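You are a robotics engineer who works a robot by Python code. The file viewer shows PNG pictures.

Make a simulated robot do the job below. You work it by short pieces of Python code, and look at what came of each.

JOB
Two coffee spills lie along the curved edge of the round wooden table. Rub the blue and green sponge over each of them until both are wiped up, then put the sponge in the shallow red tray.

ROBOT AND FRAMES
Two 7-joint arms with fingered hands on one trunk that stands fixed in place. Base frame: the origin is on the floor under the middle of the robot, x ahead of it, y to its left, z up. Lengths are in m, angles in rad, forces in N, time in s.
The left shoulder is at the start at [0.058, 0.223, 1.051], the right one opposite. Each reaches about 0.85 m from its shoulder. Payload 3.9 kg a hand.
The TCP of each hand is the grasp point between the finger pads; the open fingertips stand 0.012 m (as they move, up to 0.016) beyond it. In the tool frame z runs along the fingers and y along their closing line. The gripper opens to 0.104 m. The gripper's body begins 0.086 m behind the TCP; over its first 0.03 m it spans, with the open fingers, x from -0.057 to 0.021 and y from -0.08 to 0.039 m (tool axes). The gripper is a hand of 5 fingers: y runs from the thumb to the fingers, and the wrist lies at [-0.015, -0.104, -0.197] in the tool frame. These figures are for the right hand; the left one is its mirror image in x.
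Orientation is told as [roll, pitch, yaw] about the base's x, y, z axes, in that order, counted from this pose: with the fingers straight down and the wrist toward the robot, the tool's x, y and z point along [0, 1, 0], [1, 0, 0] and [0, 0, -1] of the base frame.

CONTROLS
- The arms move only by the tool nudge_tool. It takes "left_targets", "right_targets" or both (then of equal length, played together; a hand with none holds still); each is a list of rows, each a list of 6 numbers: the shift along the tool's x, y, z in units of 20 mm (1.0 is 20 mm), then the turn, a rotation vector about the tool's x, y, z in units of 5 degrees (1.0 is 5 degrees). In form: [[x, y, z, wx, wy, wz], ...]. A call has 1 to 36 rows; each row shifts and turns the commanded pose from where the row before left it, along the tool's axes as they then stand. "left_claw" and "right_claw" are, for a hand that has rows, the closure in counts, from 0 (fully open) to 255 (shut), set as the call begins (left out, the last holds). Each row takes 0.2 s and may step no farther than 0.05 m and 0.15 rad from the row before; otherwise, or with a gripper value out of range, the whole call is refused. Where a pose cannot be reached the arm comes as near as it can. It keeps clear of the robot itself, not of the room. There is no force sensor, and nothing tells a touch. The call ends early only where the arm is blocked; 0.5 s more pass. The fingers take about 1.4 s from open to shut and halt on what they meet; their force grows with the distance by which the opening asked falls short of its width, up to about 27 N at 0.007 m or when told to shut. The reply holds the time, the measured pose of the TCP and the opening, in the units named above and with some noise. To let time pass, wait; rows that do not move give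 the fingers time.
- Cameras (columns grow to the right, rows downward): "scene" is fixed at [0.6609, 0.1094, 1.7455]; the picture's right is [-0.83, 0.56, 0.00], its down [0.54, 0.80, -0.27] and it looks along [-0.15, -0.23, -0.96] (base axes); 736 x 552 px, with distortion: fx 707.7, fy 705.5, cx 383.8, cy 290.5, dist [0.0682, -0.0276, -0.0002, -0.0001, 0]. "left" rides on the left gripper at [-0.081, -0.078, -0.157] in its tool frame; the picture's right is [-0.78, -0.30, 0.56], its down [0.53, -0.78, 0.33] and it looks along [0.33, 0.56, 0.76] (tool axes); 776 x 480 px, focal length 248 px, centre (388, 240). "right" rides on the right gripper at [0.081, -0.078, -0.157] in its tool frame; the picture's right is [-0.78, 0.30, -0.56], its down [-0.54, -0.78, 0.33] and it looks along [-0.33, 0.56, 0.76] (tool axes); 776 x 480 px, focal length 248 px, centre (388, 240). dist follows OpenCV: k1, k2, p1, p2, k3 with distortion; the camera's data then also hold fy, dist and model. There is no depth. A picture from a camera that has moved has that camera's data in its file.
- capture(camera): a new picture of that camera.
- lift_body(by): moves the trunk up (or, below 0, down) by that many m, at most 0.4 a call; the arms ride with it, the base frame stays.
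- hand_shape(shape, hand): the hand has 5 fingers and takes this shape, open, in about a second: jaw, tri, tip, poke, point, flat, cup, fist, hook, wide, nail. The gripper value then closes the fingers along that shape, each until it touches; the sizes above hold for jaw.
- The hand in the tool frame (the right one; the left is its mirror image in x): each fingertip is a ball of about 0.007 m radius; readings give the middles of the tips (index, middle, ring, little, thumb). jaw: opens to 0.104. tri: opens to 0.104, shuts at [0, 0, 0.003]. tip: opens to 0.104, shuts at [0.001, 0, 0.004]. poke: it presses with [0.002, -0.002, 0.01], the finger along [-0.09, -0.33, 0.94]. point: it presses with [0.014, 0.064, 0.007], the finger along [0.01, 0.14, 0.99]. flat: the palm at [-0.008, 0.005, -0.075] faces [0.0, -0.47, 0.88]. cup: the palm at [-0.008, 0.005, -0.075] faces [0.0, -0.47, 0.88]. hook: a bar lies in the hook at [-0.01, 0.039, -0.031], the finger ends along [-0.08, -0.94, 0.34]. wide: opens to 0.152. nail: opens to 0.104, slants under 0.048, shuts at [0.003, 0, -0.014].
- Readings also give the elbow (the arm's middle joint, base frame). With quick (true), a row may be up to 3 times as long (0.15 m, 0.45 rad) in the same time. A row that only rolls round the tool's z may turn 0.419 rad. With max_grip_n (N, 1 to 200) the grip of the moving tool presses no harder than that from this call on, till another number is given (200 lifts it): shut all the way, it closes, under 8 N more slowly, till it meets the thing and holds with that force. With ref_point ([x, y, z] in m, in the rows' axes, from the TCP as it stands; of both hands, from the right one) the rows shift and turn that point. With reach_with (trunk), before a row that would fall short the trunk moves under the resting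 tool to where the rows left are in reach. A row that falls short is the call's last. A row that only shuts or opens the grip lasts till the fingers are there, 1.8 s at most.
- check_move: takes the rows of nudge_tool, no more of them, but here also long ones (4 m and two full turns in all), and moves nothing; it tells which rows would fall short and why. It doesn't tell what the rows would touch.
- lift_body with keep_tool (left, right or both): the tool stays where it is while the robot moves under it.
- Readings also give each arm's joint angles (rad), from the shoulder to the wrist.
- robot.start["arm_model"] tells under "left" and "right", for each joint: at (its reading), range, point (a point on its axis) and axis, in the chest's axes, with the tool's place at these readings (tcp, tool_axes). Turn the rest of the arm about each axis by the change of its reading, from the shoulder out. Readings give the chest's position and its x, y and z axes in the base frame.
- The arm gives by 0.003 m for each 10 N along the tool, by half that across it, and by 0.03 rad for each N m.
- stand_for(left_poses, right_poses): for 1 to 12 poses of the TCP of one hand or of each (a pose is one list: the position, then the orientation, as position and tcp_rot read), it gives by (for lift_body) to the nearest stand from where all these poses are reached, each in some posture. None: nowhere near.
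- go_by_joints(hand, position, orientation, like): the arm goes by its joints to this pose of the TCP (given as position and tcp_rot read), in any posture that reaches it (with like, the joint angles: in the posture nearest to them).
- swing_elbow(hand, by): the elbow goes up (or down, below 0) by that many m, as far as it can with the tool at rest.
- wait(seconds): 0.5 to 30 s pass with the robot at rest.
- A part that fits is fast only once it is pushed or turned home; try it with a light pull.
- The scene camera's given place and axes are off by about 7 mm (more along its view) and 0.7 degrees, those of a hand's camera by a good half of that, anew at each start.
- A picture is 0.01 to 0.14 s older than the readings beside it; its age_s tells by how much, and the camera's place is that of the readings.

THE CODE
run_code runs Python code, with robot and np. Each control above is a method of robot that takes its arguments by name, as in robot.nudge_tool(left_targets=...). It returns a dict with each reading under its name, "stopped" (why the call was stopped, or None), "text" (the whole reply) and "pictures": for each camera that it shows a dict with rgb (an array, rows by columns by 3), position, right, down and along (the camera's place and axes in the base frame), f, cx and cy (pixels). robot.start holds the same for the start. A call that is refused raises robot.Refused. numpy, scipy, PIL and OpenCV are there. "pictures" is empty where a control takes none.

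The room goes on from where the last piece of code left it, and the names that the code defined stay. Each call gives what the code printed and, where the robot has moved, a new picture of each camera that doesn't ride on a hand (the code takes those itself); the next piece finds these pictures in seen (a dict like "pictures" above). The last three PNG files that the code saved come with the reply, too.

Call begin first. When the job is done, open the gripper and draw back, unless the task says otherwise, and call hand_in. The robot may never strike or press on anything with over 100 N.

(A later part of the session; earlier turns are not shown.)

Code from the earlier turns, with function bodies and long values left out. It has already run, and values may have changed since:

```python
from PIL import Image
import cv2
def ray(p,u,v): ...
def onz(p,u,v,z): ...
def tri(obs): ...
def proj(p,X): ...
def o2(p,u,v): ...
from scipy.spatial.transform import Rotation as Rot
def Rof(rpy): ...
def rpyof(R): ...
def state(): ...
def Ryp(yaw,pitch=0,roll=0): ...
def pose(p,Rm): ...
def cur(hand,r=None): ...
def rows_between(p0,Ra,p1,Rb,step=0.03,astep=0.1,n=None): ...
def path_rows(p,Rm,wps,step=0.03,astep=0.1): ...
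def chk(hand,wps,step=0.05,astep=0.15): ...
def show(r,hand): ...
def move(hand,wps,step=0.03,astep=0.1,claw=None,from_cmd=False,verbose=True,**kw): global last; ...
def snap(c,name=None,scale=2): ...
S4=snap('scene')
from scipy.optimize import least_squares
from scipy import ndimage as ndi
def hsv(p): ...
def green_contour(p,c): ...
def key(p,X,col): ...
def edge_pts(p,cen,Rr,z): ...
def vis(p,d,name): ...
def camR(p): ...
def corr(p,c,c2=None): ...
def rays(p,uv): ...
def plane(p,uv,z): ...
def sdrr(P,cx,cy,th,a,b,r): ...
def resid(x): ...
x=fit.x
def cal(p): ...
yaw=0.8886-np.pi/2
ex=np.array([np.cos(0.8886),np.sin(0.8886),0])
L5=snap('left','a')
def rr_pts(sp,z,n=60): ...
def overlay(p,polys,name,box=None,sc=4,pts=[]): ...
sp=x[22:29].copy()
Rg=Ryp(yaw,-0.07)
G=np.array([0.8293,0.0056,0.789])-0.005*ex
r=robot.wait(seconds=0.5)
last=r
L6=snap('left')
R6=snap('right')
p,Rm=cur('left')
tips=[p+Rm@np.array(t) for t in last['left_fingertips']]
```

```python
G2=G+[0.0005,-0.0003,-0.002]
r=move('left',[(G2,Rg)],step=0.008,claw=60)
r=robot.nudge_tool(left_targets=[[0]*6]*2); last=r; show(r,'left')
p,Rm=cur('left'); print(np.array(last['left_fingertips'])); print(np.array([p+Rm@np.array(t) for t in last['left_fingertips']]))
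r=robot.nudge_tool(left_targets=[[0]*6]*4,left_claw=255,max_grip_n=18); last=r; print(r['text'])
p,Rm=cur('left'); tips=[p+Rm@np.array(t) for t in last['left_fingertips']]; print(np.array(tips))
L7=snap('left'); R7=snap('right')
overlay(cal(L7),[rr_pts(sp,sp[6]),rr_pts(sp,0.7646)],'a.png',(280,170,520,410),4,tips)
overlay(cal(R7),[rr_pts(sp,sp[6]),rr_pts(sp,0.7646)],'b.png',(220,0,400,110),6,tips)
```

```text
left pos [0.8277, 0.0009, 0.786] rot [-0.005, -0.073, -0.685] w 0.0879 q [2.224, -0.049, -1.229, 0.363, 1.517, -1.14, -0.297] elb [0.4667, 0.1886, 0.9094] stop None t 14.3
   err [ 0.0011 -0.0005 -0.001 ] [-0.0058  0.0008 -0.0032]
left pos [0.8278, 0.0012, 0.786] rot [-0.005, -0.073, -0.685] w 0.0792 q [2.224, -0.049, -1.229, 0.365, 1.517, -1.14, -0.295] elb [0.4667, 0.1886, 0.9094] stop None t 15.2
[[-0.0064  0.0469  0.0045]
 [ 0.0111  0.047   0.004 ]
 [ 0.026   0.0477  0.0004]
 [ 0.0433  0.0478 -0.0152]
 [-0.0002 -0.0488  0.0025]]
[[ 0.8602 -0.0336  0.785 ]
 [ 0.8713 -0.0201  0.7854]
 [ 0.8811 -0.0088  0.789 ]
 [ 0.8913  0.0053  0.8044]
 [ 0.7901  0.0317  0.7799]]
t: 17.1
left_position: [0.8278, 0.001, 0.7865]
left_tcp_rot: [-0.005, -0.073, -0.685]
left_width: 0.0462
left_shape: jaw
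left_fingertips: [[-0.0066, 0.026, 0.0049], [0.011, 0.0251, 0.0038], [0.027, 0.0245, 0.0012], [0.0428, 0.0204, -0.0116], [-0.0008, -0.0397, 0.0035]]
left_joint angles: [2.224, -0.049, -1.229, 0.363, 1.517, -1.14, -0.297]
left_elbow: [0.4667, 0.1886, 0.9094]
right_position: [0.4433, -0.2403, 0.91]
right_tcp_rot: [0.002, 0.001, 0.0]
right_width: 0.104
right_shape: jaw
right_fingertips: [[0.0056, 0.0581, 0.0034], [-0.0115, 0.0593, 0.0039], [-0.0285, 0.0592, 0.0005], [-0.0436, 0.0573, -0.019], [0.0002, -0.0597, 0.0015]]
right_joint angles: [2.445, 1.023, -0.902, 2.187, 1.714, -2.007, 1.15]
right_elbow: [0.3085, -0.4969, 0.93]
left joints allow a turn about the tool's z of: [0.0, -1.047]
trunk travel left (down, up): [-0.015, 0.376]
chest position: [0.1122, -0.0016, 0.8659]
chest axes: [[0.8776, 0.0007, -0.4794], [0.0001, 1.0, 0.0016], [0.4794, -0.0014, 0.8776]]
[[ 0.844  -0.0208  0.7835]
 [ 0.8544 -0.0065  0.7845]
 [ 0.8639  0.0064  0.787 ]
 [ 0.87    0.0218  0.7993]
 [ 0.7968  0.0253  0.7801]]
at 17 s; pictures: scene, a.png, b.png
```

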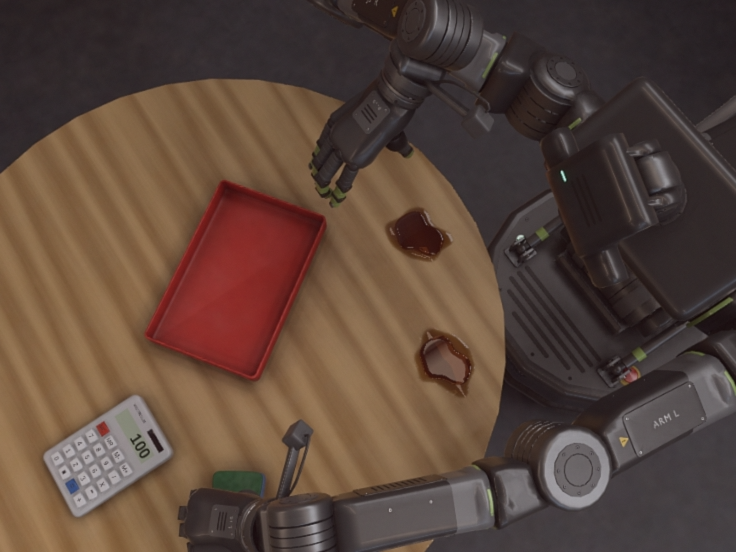

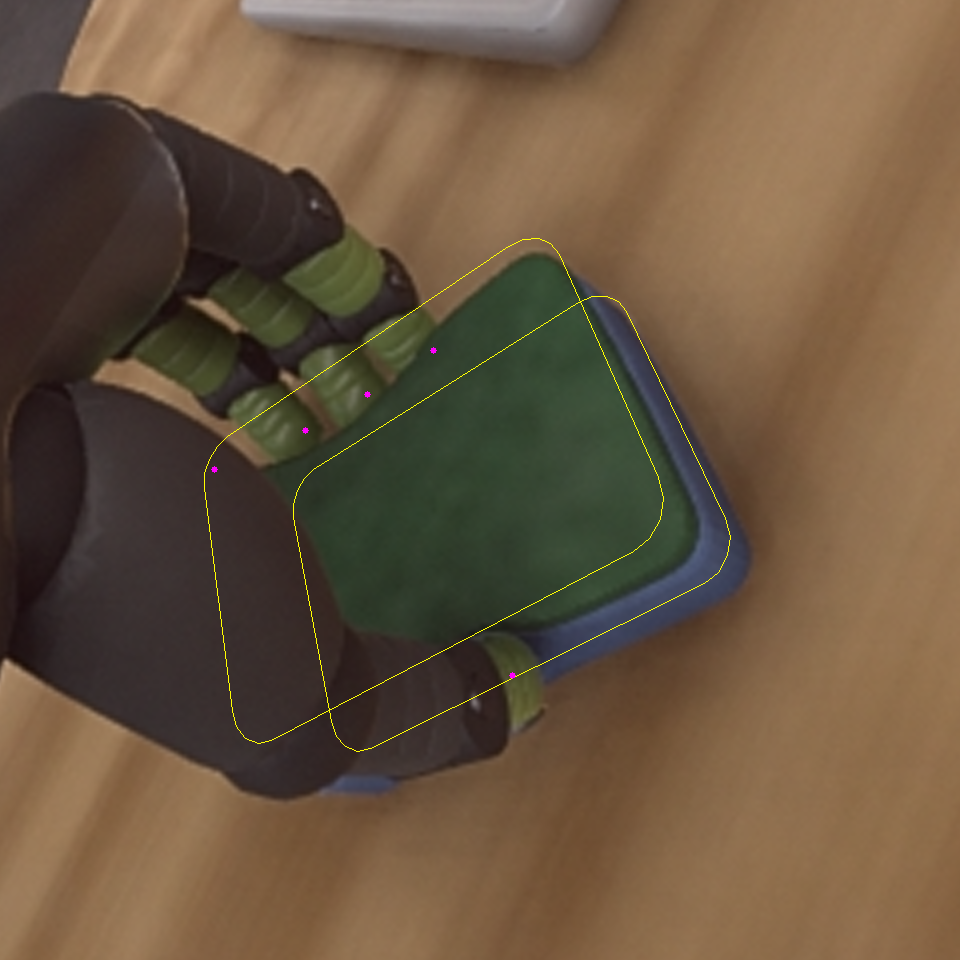

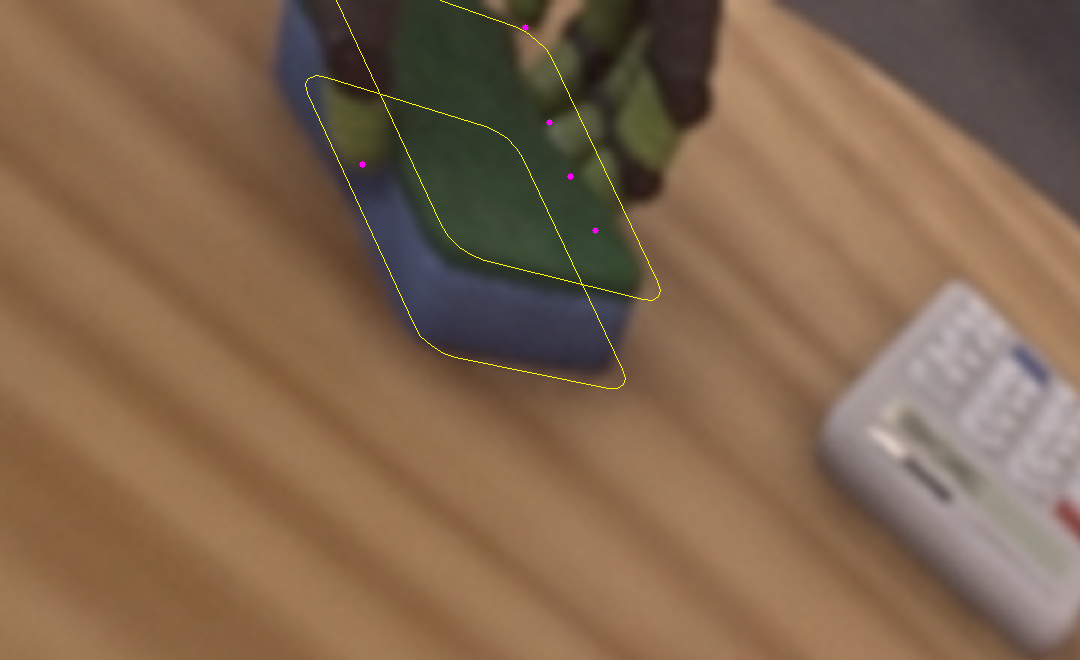

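```python
pg,Rgr=cur('left')
r=move('left',[(pg+[-0.004,0.001,0.02],Rgr),(pg+[-0.03,0.008,0.05],Rgr)],step=0.01)
r=move('left',[([0.68,0.03,0.86],Rgr)],step=0.025)
print(r['left_fingertips'])
L8=snap('left','a'); R8=snap('right','b')
```

```text
left pos [0.7957, 0.0089, 0.8368] rot [-0.006, -0.073, -0.684] w 0.0 q [2.286, 0.103, -1.288, 0.674, 1.545, -1.211, -0.099] elb [0.4622, 0.2368, 0.9271] stop None t 22.1
   err [-0.0021 -0.0001  0.0003] [-0.0008  0.0006  0.0009]
left pos [0.6811, 0.0321, 0.8588] rot [-0.003, -0.069, -0.68] w 0.0 q [2.33, 0.442, -1.297, 1.408, 1.515, -1.302, 0.339] elb [0.4368, 0.3452, 0.9283] stop None t 23.7
   err [ 0.0011  0.0021 -0.0012] [0.0041 0.0018 0.0051]
[[-0.0066, -0.002, 0.0029], [0.014, 0.0, 0.0041], [0.0265, -0.0024, -0.0009], [0.0419, 0.0016, -0.0126], [0.0, -0.0196, 0.0016]]
at 24 s; pictures: scene, a.png, b.png
```

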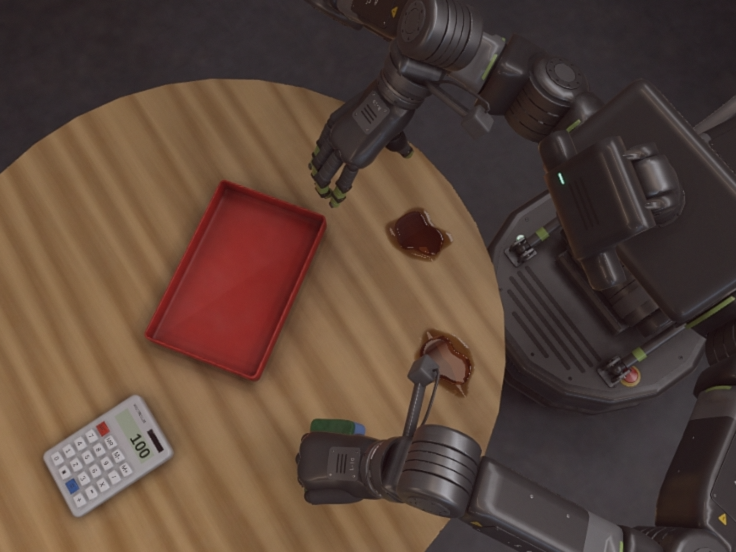

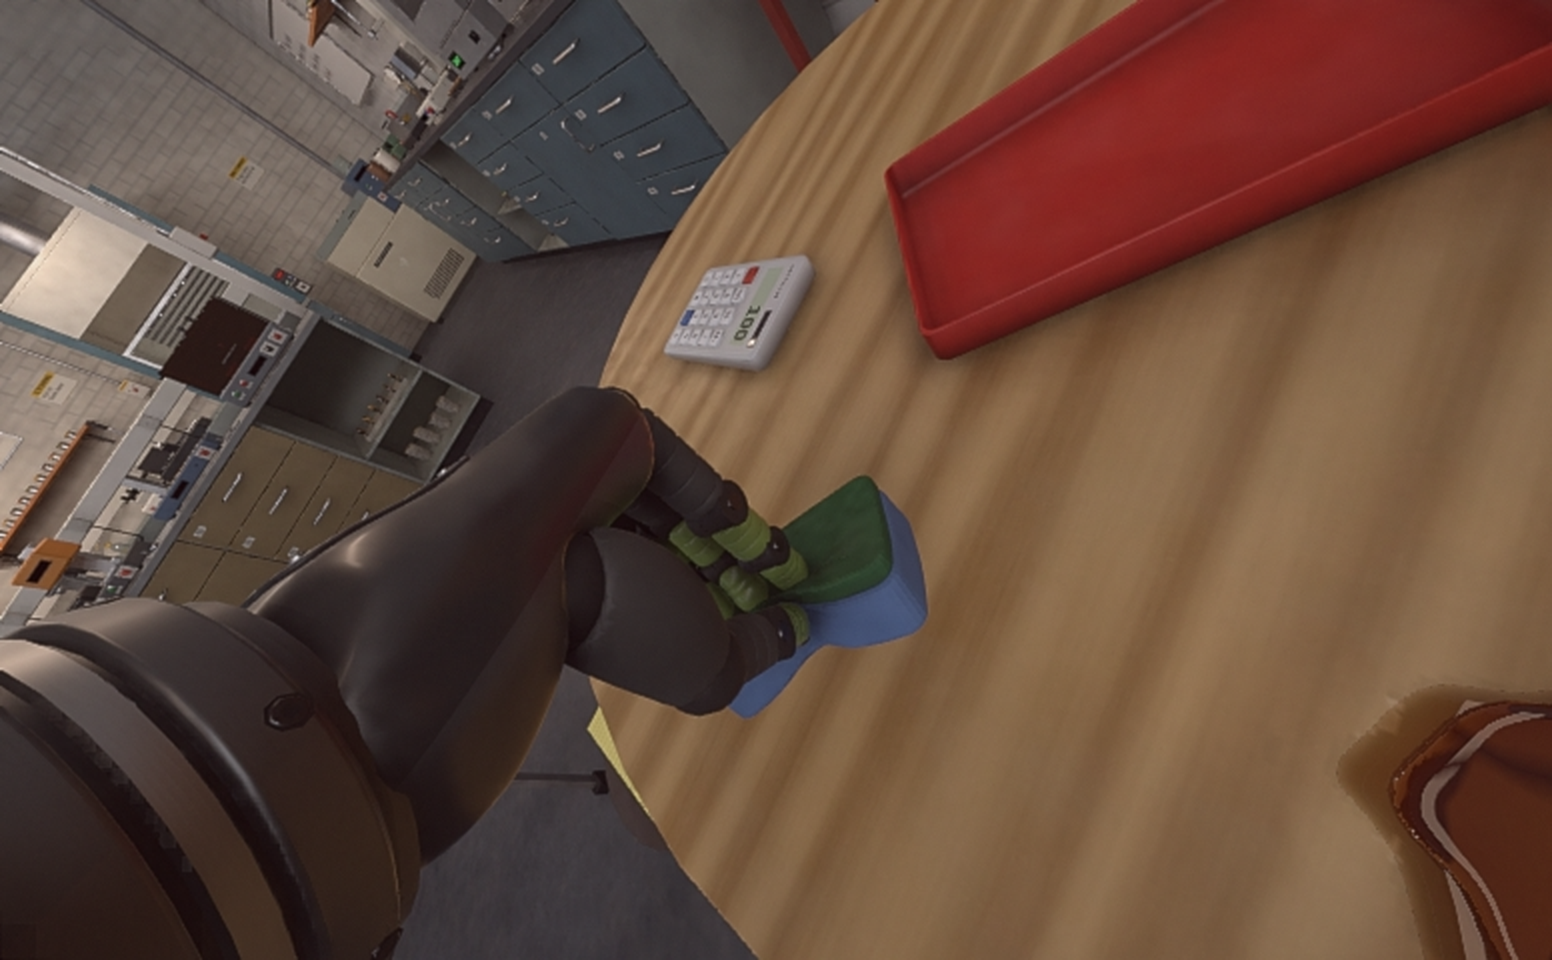

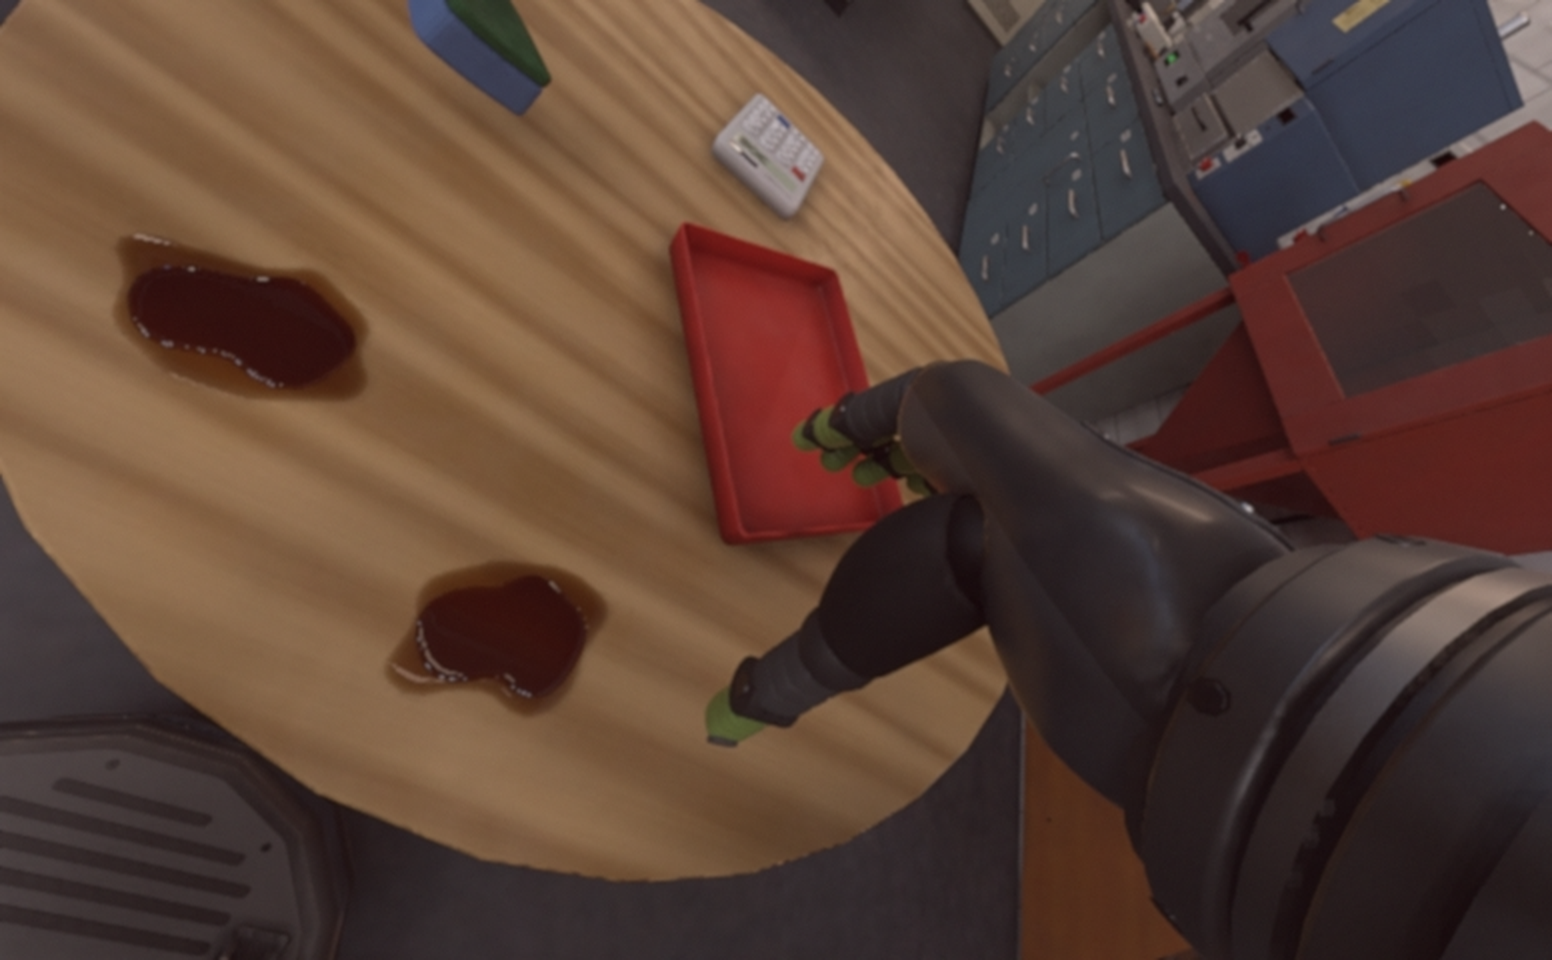

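```python
r=move('left',[([0.635,0.035,0.83],Ryp(yaw,0.0)),([0.635,0.035,0.803],Ryp(yaw,0.0))],step=0.015)
L9=snap('left'); R9=snap('right')
overlay(cal(L9),[],'a.png',(280,170,520,410),4)
overlay(cal(R9),[],'b.png',(130,0,370,160),5)
```

```text
left pos [0.6338, 0.0335, 0.8045] rot [0.001, 0.0, -0.68] w 0.0 q [2.25, 0.518, -1.335, 1.646, 1.463, -1.307, 0.489] elb [0.4283, 0.3696, 0.9075] stop None t 25.4
   err [-0.0012 -0.0015  0.0015] [ 0.0008 -0.0006  0.0022]
at 25 s; pictures: scene, a.png, b.png
```

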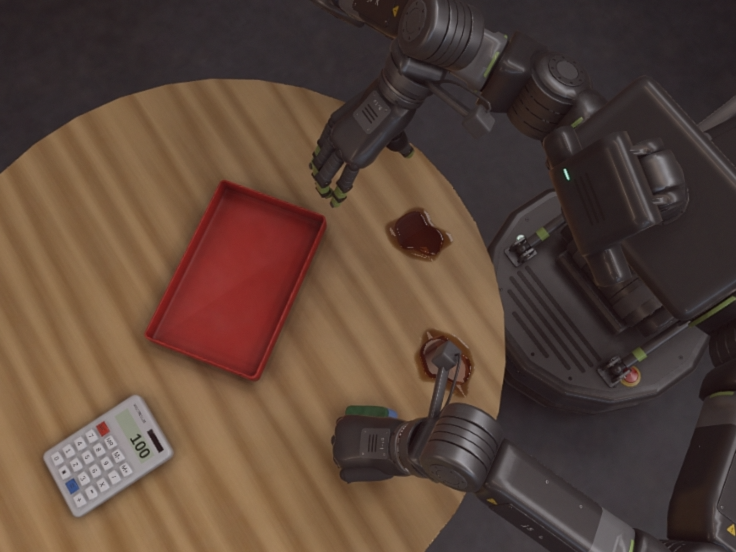

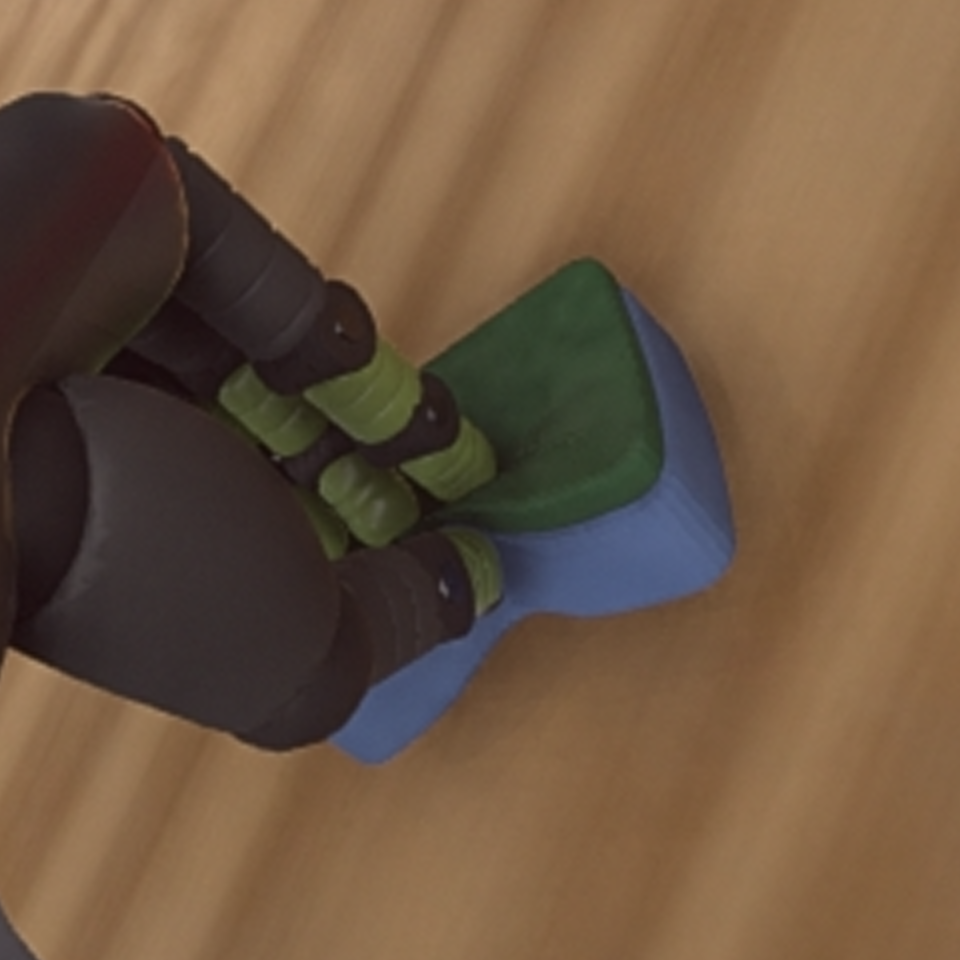

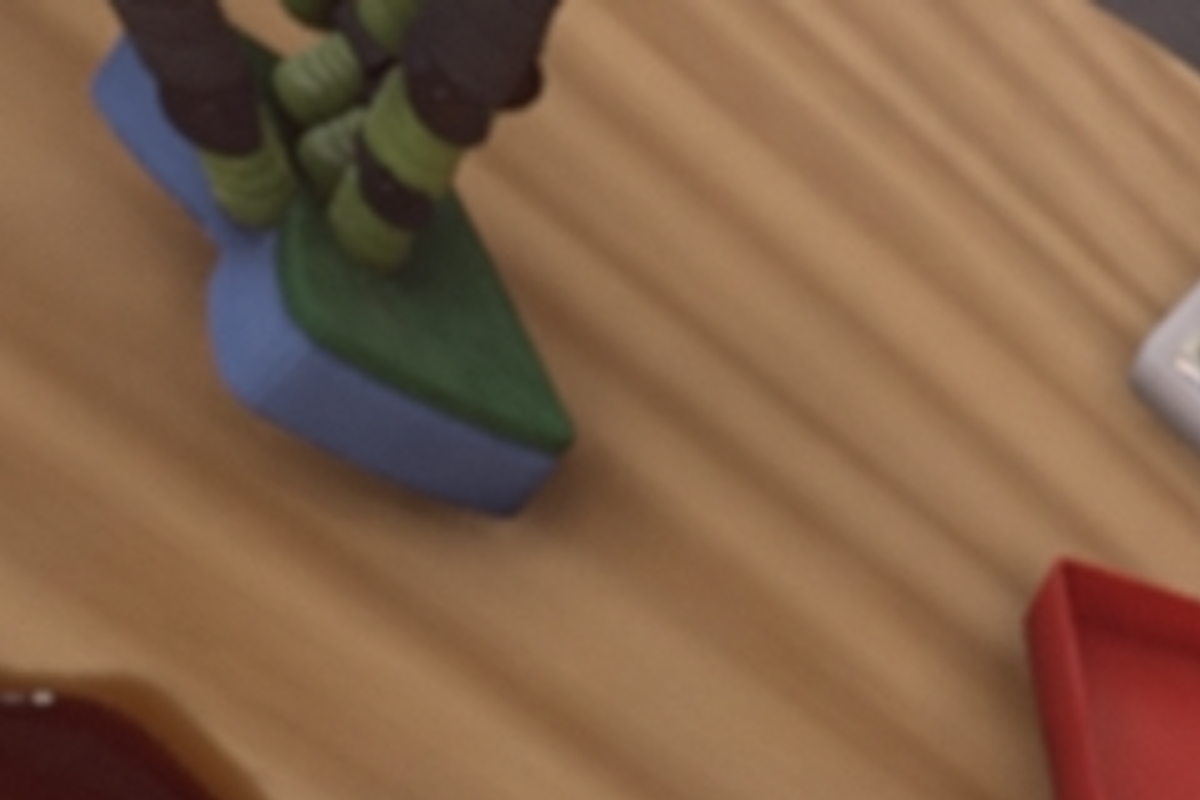

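```python
r=move('left',[([0.635,0.035,0.800],Ryp(yaw,0.0))],step=0.015)
for c in [225,195,160,120,60,0]:
    r=robot.nudge_tool(left_targets=[[0]*6],left_claw=c); last=r; print(c,r['left_width'],r['t'])
r=move('left',[([0.635,0.035,0.86],Ryp(yaw,0.0))],step=0.015)
L10=snap('left'); R10=snap('right')
overlay(cal(L10),[],'a.png',(280,170,520,410),4)
overlay(cal(R10),[],'b.png',(130,0,370,160),5)
```

```text
left pos [0.6356, 0.0359, 0.8008] rot [0.0, 0.001, -0.689] w 0.0 q [2.241, 0.524, -1.335, 1.642, 1.464, -1.302, 0.473] elb [0.4317, 0.3713, 0.9047] stop None t 26.1
   err [0.0006 0.0009 0.0008] [ 0.0006  0.0008 -0.0068]
225 0.017 27.4
195 0.0277 28.7
160 0.0415 30.0
120 0.0592 31.1
60 0.0796 33.0
0 0.0961 38.1
left pos [0.6359, 0.0353, 0.861] rot [0.0, -0.001, -0.682] w 0.0961 q [2.344, 0.478, -1.292, 1.539, 1.545, -1.388, 0.435] elb [0.4286, 0.3562, 0.9381] stop None t 39.5
   err [0.0009 0.0003 0.001 ] [-0.0006 -0.0008  0.0002]
at 40 s; pictures: scene, a.png, b.png
```

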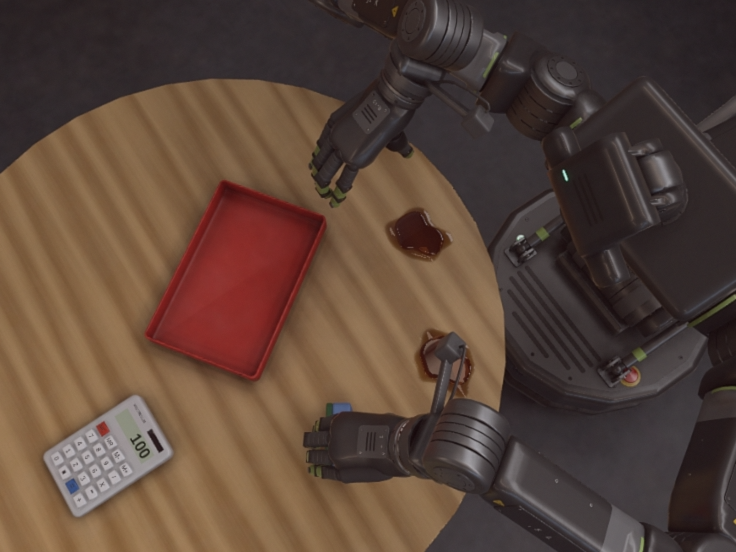

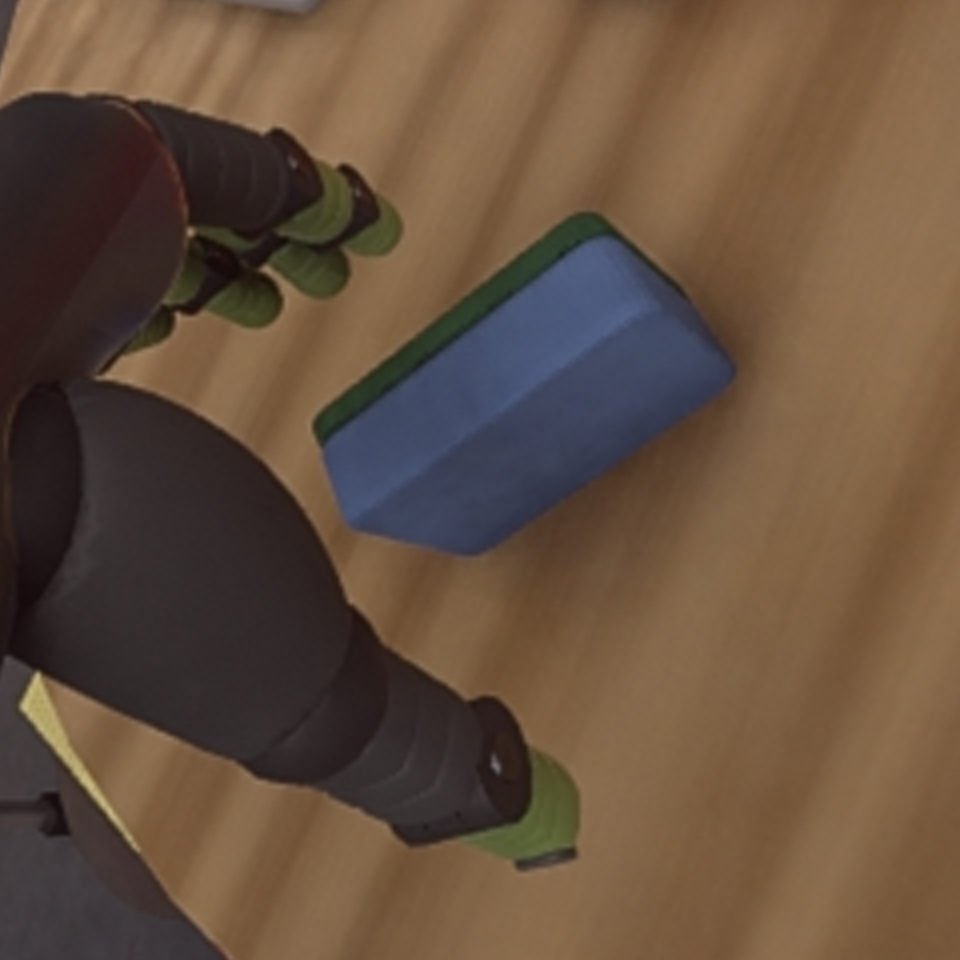

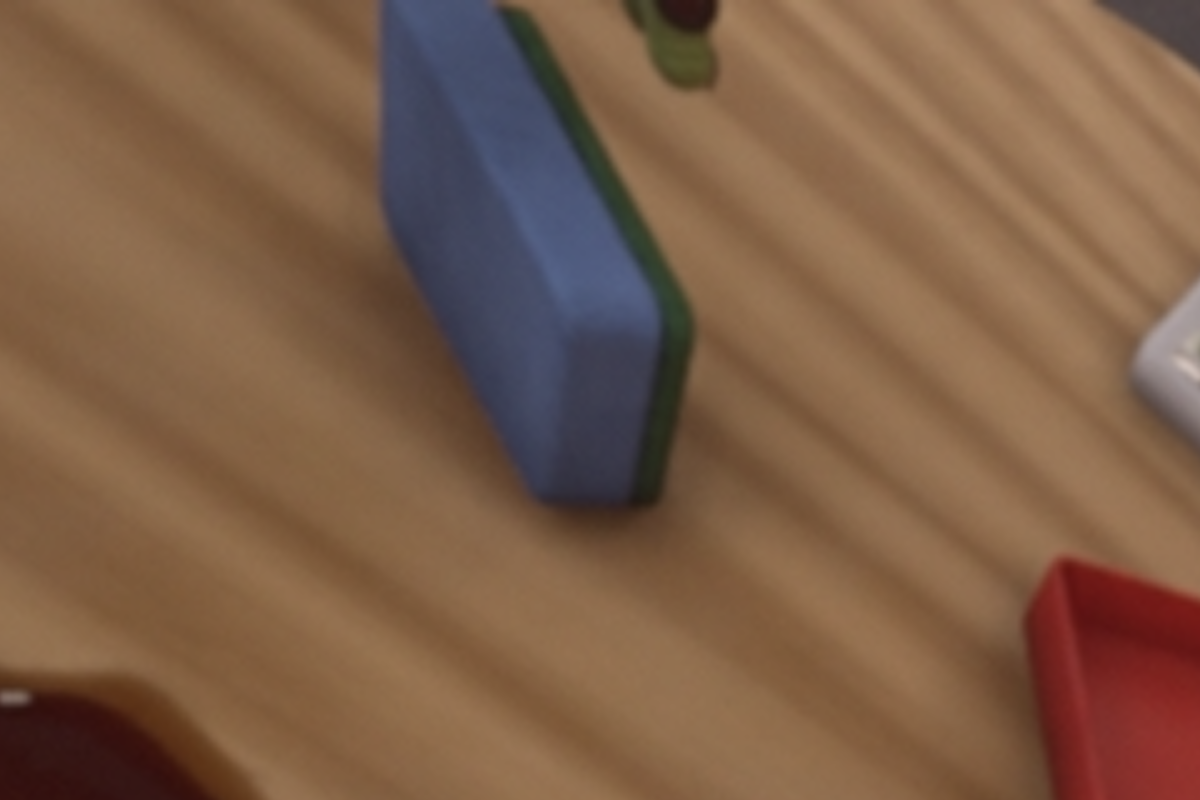

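```python
ZT=0.7646
def sponge_model():
    P=rr_pts([0,0,0,0.0475,0.0325,0.008],0)
    return np.r_[P+[0,0,-0.015],P+[0,0,0.015]]
SM=sponge_model()
def projN(p,X):
    d=np.array(X)-p['position']; z=d@p['along']; x=d@p['right']/z; y=d@p['down']/z
    if p.get('dist') is not None:
        k=p['dist']; r2=x*x+y*y; s=1+k[0]*r2+k[1]*r2*r2; x=x*s;y=y*s
    return np.c_[p['cx']+p['f']*x,p['cy']+p.get('fy',p['f'])*y]
def sponge_contour(p,c):
    uv=proj(p,c); rgb=p['rgb'].astype(np.float32)
    big=cv2.GaussianBlur(cv2.resize(rgb,None,fx=4,fy=4,interpolation=cv2.INTER_CUBIC),(0,0),2)
    m=(((big[...,1]-big[...,0]>0)&(big[...,1]-big[...,2]>5))|(big[...,2]-big[...,0]>4)|((big[...,1]-big[...,0]>3))).astype(np.uint8)
    m=cv2.morphologyEx(m,cv2.MORPH_CLOSE,np.ones((5,5),np.uint8))
    lab,n=ndi.label(m); l=lab[int(uv[1]*4),int(uv[0]*4)]
    if l==0: return None
    cs,_=cv2.findContours((lab==l).astype(np.uint8),cv2.RETR_EXTERNAL,cv2.CHAIN_APPROX_NONE)
    c=max(cs,key=len)[:,0,:].astype(float); c=(c+.5)/4-.5
    c=c[(c[:,0]>1)&(c[:,1]>1)&(c[:,0]<rgb.shape[1]-2)&(c[:,1]<rgb.shape[0]-2)]
    return c[::max(1,len(c)//80)]
from scipy.spatial import ConvexHull
def hull_d(uv,c):
    h=ConvexHull(uv); return (c@h.equations[:,:2].T+h.equations[:,2]).max(1)
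def fit_sponge(ps,x0,Rloc,freez=True):
    cs=[sponge_contour(p,x0[:3]) for p in ps]
    def pts(x): return (SM@Rloc.T)@Rot.from_euler('z',x[3]).as_matrix().T+x[:3]
    f=least_squares(lambda x:np.concatenate([hull_d(projN(p,pts(x)),c) for p,c in zip(ps,cs) if c is not None]),x0,loss='cauchy',x_scale=0.01)
    return f.x,pts(f.x),np.median(np.abs(f.fun))
Rside=Rot.from_euler('x',np.pi/2).as_matrix()
xs,P,e=fit_sponge([cal(L10),cal(R10)],np.array([0.65,0.025,0.80,0.88]),Rside); print(xs,e)
overlay(cal(L10),[P[:20],P[20:]],'a.png',(280,170,520,410),4)
overlay(cal(R10),[P[:20],P[20:]],'b.png',(130,0,370,160),5)
print(last['left_fingertips'])
```

```text
[0.6687 0.0141 0.7939 0.9948] 0.6983762953871633
[[-0.0056, 0.0588, 0.0018], [0.0108, 0.0588, 0.0041], [0.0285, 0.0602, -0.0005], [0.0429, 0.0571, -0.019], [-0.0003, -0.0584, 0.0023]]
at 40 s; pictures: a.png, b.png
```

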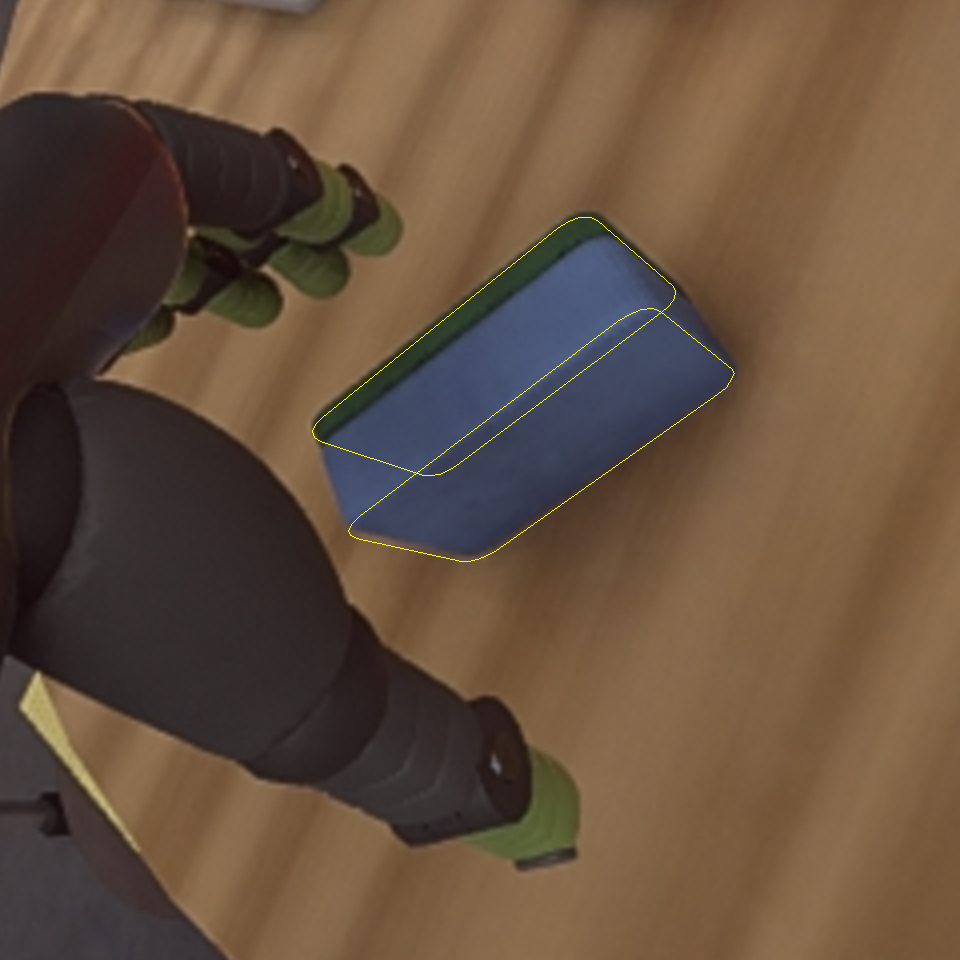

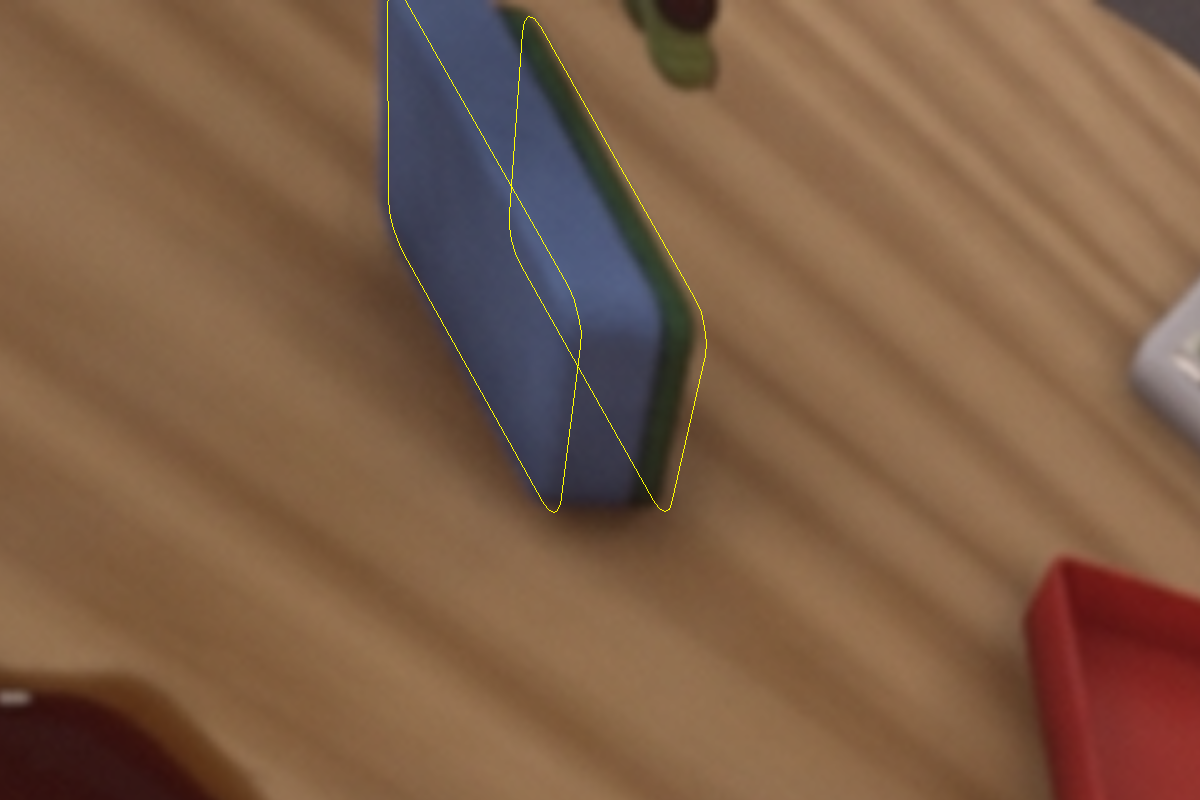

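```python
th=xs[3]; ex=np.array([np.cos(th),np.sin(th),0]); n=np.array([np.sin(th),-np.cos(th),0]); Rt=Ryp(th-np.pi/2,0)
c=np.array([xs[0],xs[1],0])-0.011*ex-0.022*n
r=move('left',[(c+[0,0,0.86],Rt),(c+[0,0,0.819],Rt)],step=0.012)
Ra=snap('right'); overlay(cal(Ra),[],'a.png',(130,0,370,160),4)
r=move('left',[(c-0.058*n+[0,0,0.819],Rt)],step=0.004,from_cmd=True)
r=move('left',[(c-0.058*n+[0,0,0.86],Rt)],step=0.015,from_cmd=True)
L11=snap('left'); R11=snap('right')
overlay(cal(L11),[],'b.png',(280,170,520,410),4)
overlay(cal(R11),[],'c.png',(130,0,370,160),4)
```

```text
left pos [0.6439, 0.0157, 0.8173] rot [-0.004, -0.003, -0.575] w 0.0961 q [2.314, 0.452, -1.374, 1.592, 1.435, -1.326, 0.613] elb [0.436, 0.3493, 0.9247] stop None t 43.3
   err [-0.0003 -0.0011 -0.0017] [-0.005  -0.0003  0.001 ]
left pos [0.5955, 0.0502, 0.8168] rot [-0.003, -0.003, -0.575] w 0.0961 q [2.316, 0.595, -1.335, 1.824, 1.452, -1.372, 0.702] elb [0.4141, 0.3913, 0.9209] stop None t 46.9
   err [-0.0001  0.0018 -0.0022] [-0.0041 -0.0009  0.001 ]
left pos [0.5948, 0.0483, 0.8583] rot [-0.003, -0.001, -0.575] w 0.0961 q [2.384, 0.565, -1.309, 1.745, 1.524, -1.424, 0.663] elb [0.4109, 0.3829, 0.945] stop None t 48.4
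   err [-0.0008 -0.0001 -0.0017] [-0.0031  0.0008  0.001 ]
at 49 s; pictures: scene, a.png, b.png, c.png
```

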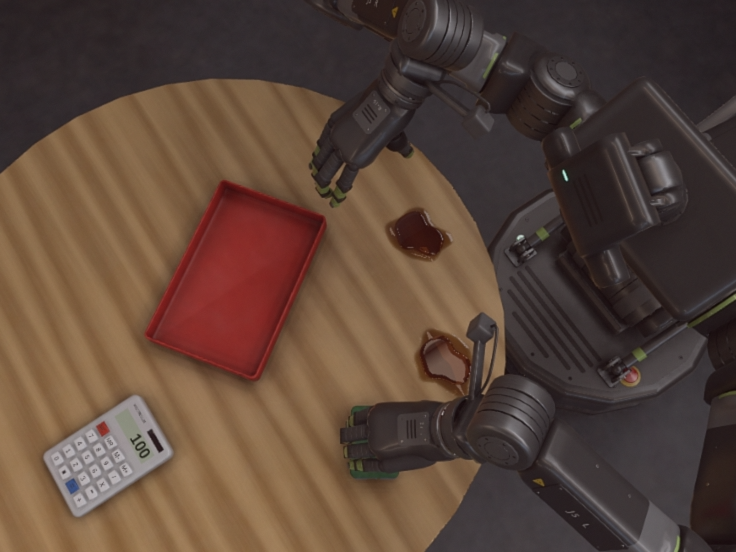

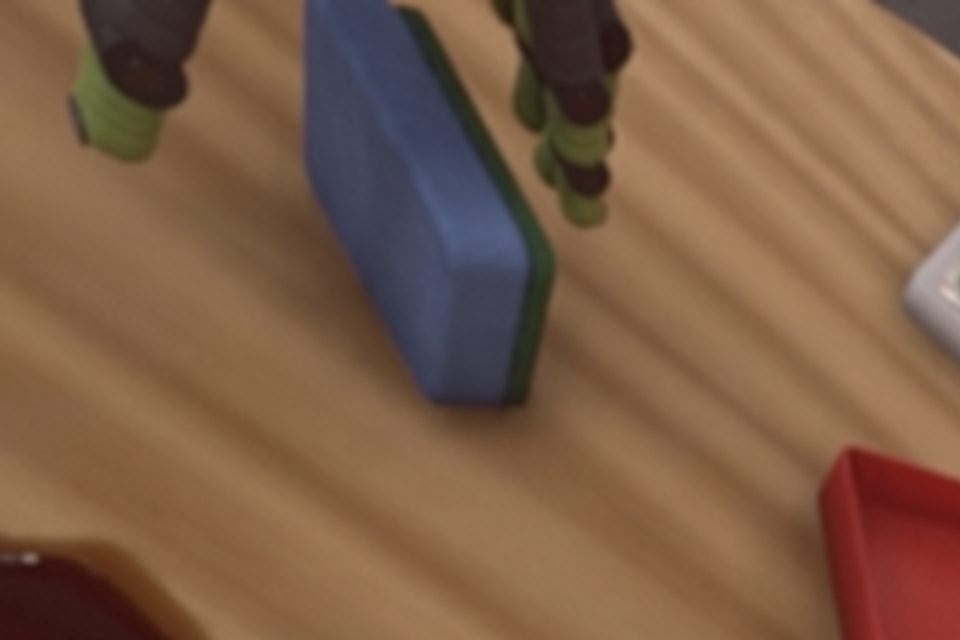

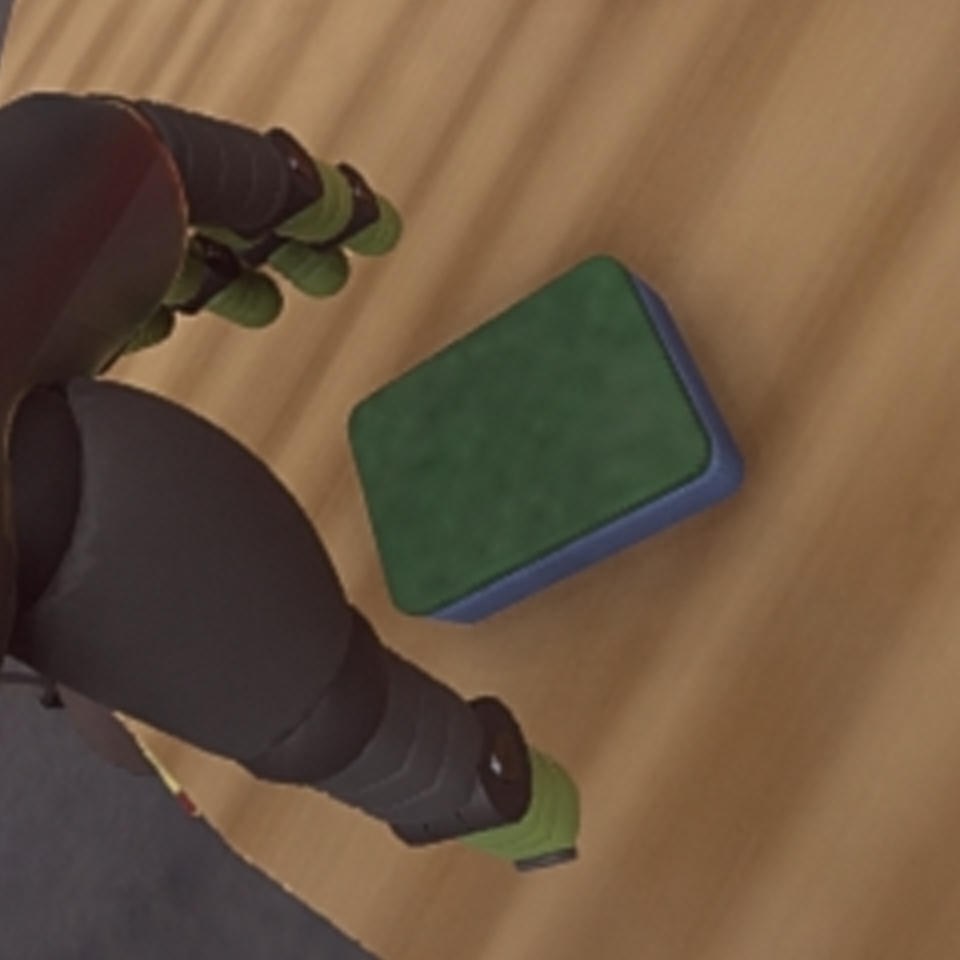

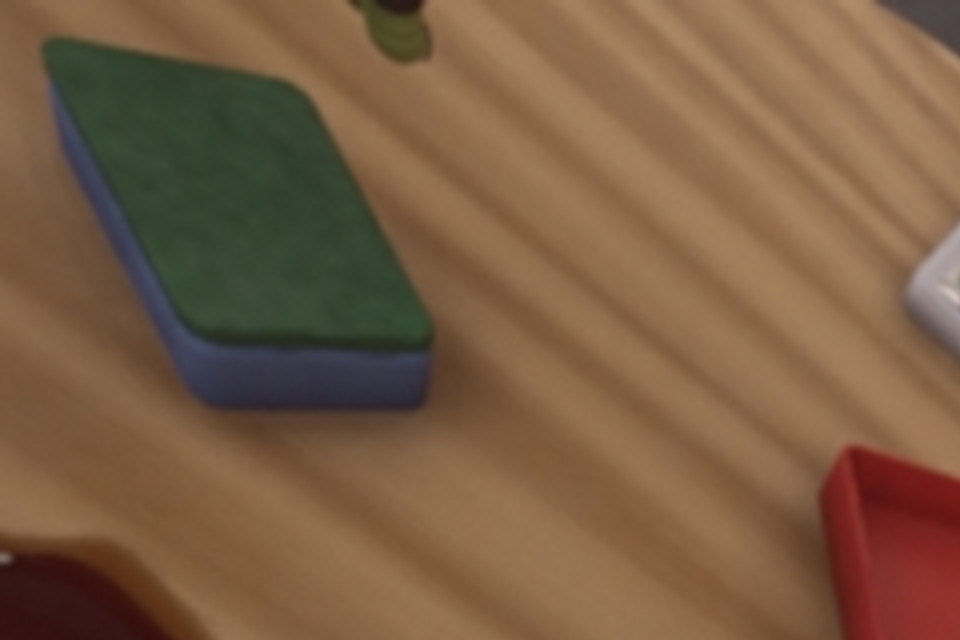

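```python
xs,P,e=fit_sponge([cal(L11),cal(R11)],np.array([0.625,0.04,0.779,0.99]),np.eye(3)); print(xs,e)
Sc=cal(S4)
def topview(p,name=None,x0=0.30,x1=0.70,y0=-0.32,y1=0.16,res=0.0005,z=None,grid=True):
    z=z or ZT
    xsg=np.arange(x1,x0,-res); ysg=np.arange(y1,y0,-res)
    X,Y=np.meshgrid(xsg,ysg,indexing='ij')
    uv=projN(p,np.c_[X.ravel(),Y.ravel(),np.full(X.size,z)]).astype(np.float32)
    im=cv2.remap(p['rgb'],uv[:,0].reshape(X.shape),uv[:,1].reshape(X.shape),cv2.INTER_CUBIC)
    if name:
        o=im.copy()
        if grid:
            for gx in np.arange(np.ceil(x0*20)/20,x1,0.05):
                for gy in np.arange(np.ceil(y0*20)/20,y1,0.05):
                    cv2.drawMarker(o,(int((y1-gy)/res),int((x1-gx)/res)),(255,255,255),cv2.MARKER_CROSS,7,1)
                cv2.putText(o,'%.2f'%gx,(2,int((x1-gx)/res)+4),0,0.45,(255,255,0))
            for gy in np.arange(np.ceil(y0*20)/20,y1,0.05): cv2.putText(o,'%.2f'%gy,(int((y1-gy)/res)-18,12),0,0.45,(255,255,0))
        Image.fromarray(o).save(name)
    return im
topview(Sc,'a.png'); topview(cal(R11),'b.png')
for u,v in [(445,363),(652,434),(515,759),(291,671)]: print(onz(Sc,u/2,v/2,ZT+0.03))
for yw in [-0.58,-0.9,-0.3]:
    Rm=Ryp(yw)
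    print(yw,[robot.stand_for(left_poses=ps)['by'] for ps in ([pose([0.62,0.04,0.78],Rm)],[pose([0.40,0.05,0.78],Rm),pose([0.55,0.0,0.78],Rm)],[pose([0.36,-0.22,0.78],Rm),pose([0.36,-0.12,0.78],Rm),pose([0.47,-0.22,0.78],Rm)],[pose([0.66,-0.25,0.79],Rm)],[pose([0.66,-0.22,0.79],Rm)])])
```

```text
[0.6303 0.0415 0.777  0.9928] 0.8183376696171507
[ 0.6011 -0.4011  0.7946]
[ 0.5045 -0.2679  0.7946]
[ 0.712  -0.1177  0.7946]
[ 0.8078 -0.2573  0.7946]
-0.58 [0.0, 0.0, 0.0, None, 0.0]
-0.9 [0.0, 0.0, 0.1, None, 0.0]
-0.3 [0.0, 0.0, 0.1, None, None]
at 51 s; pictures: scene, a.png, b.png
```

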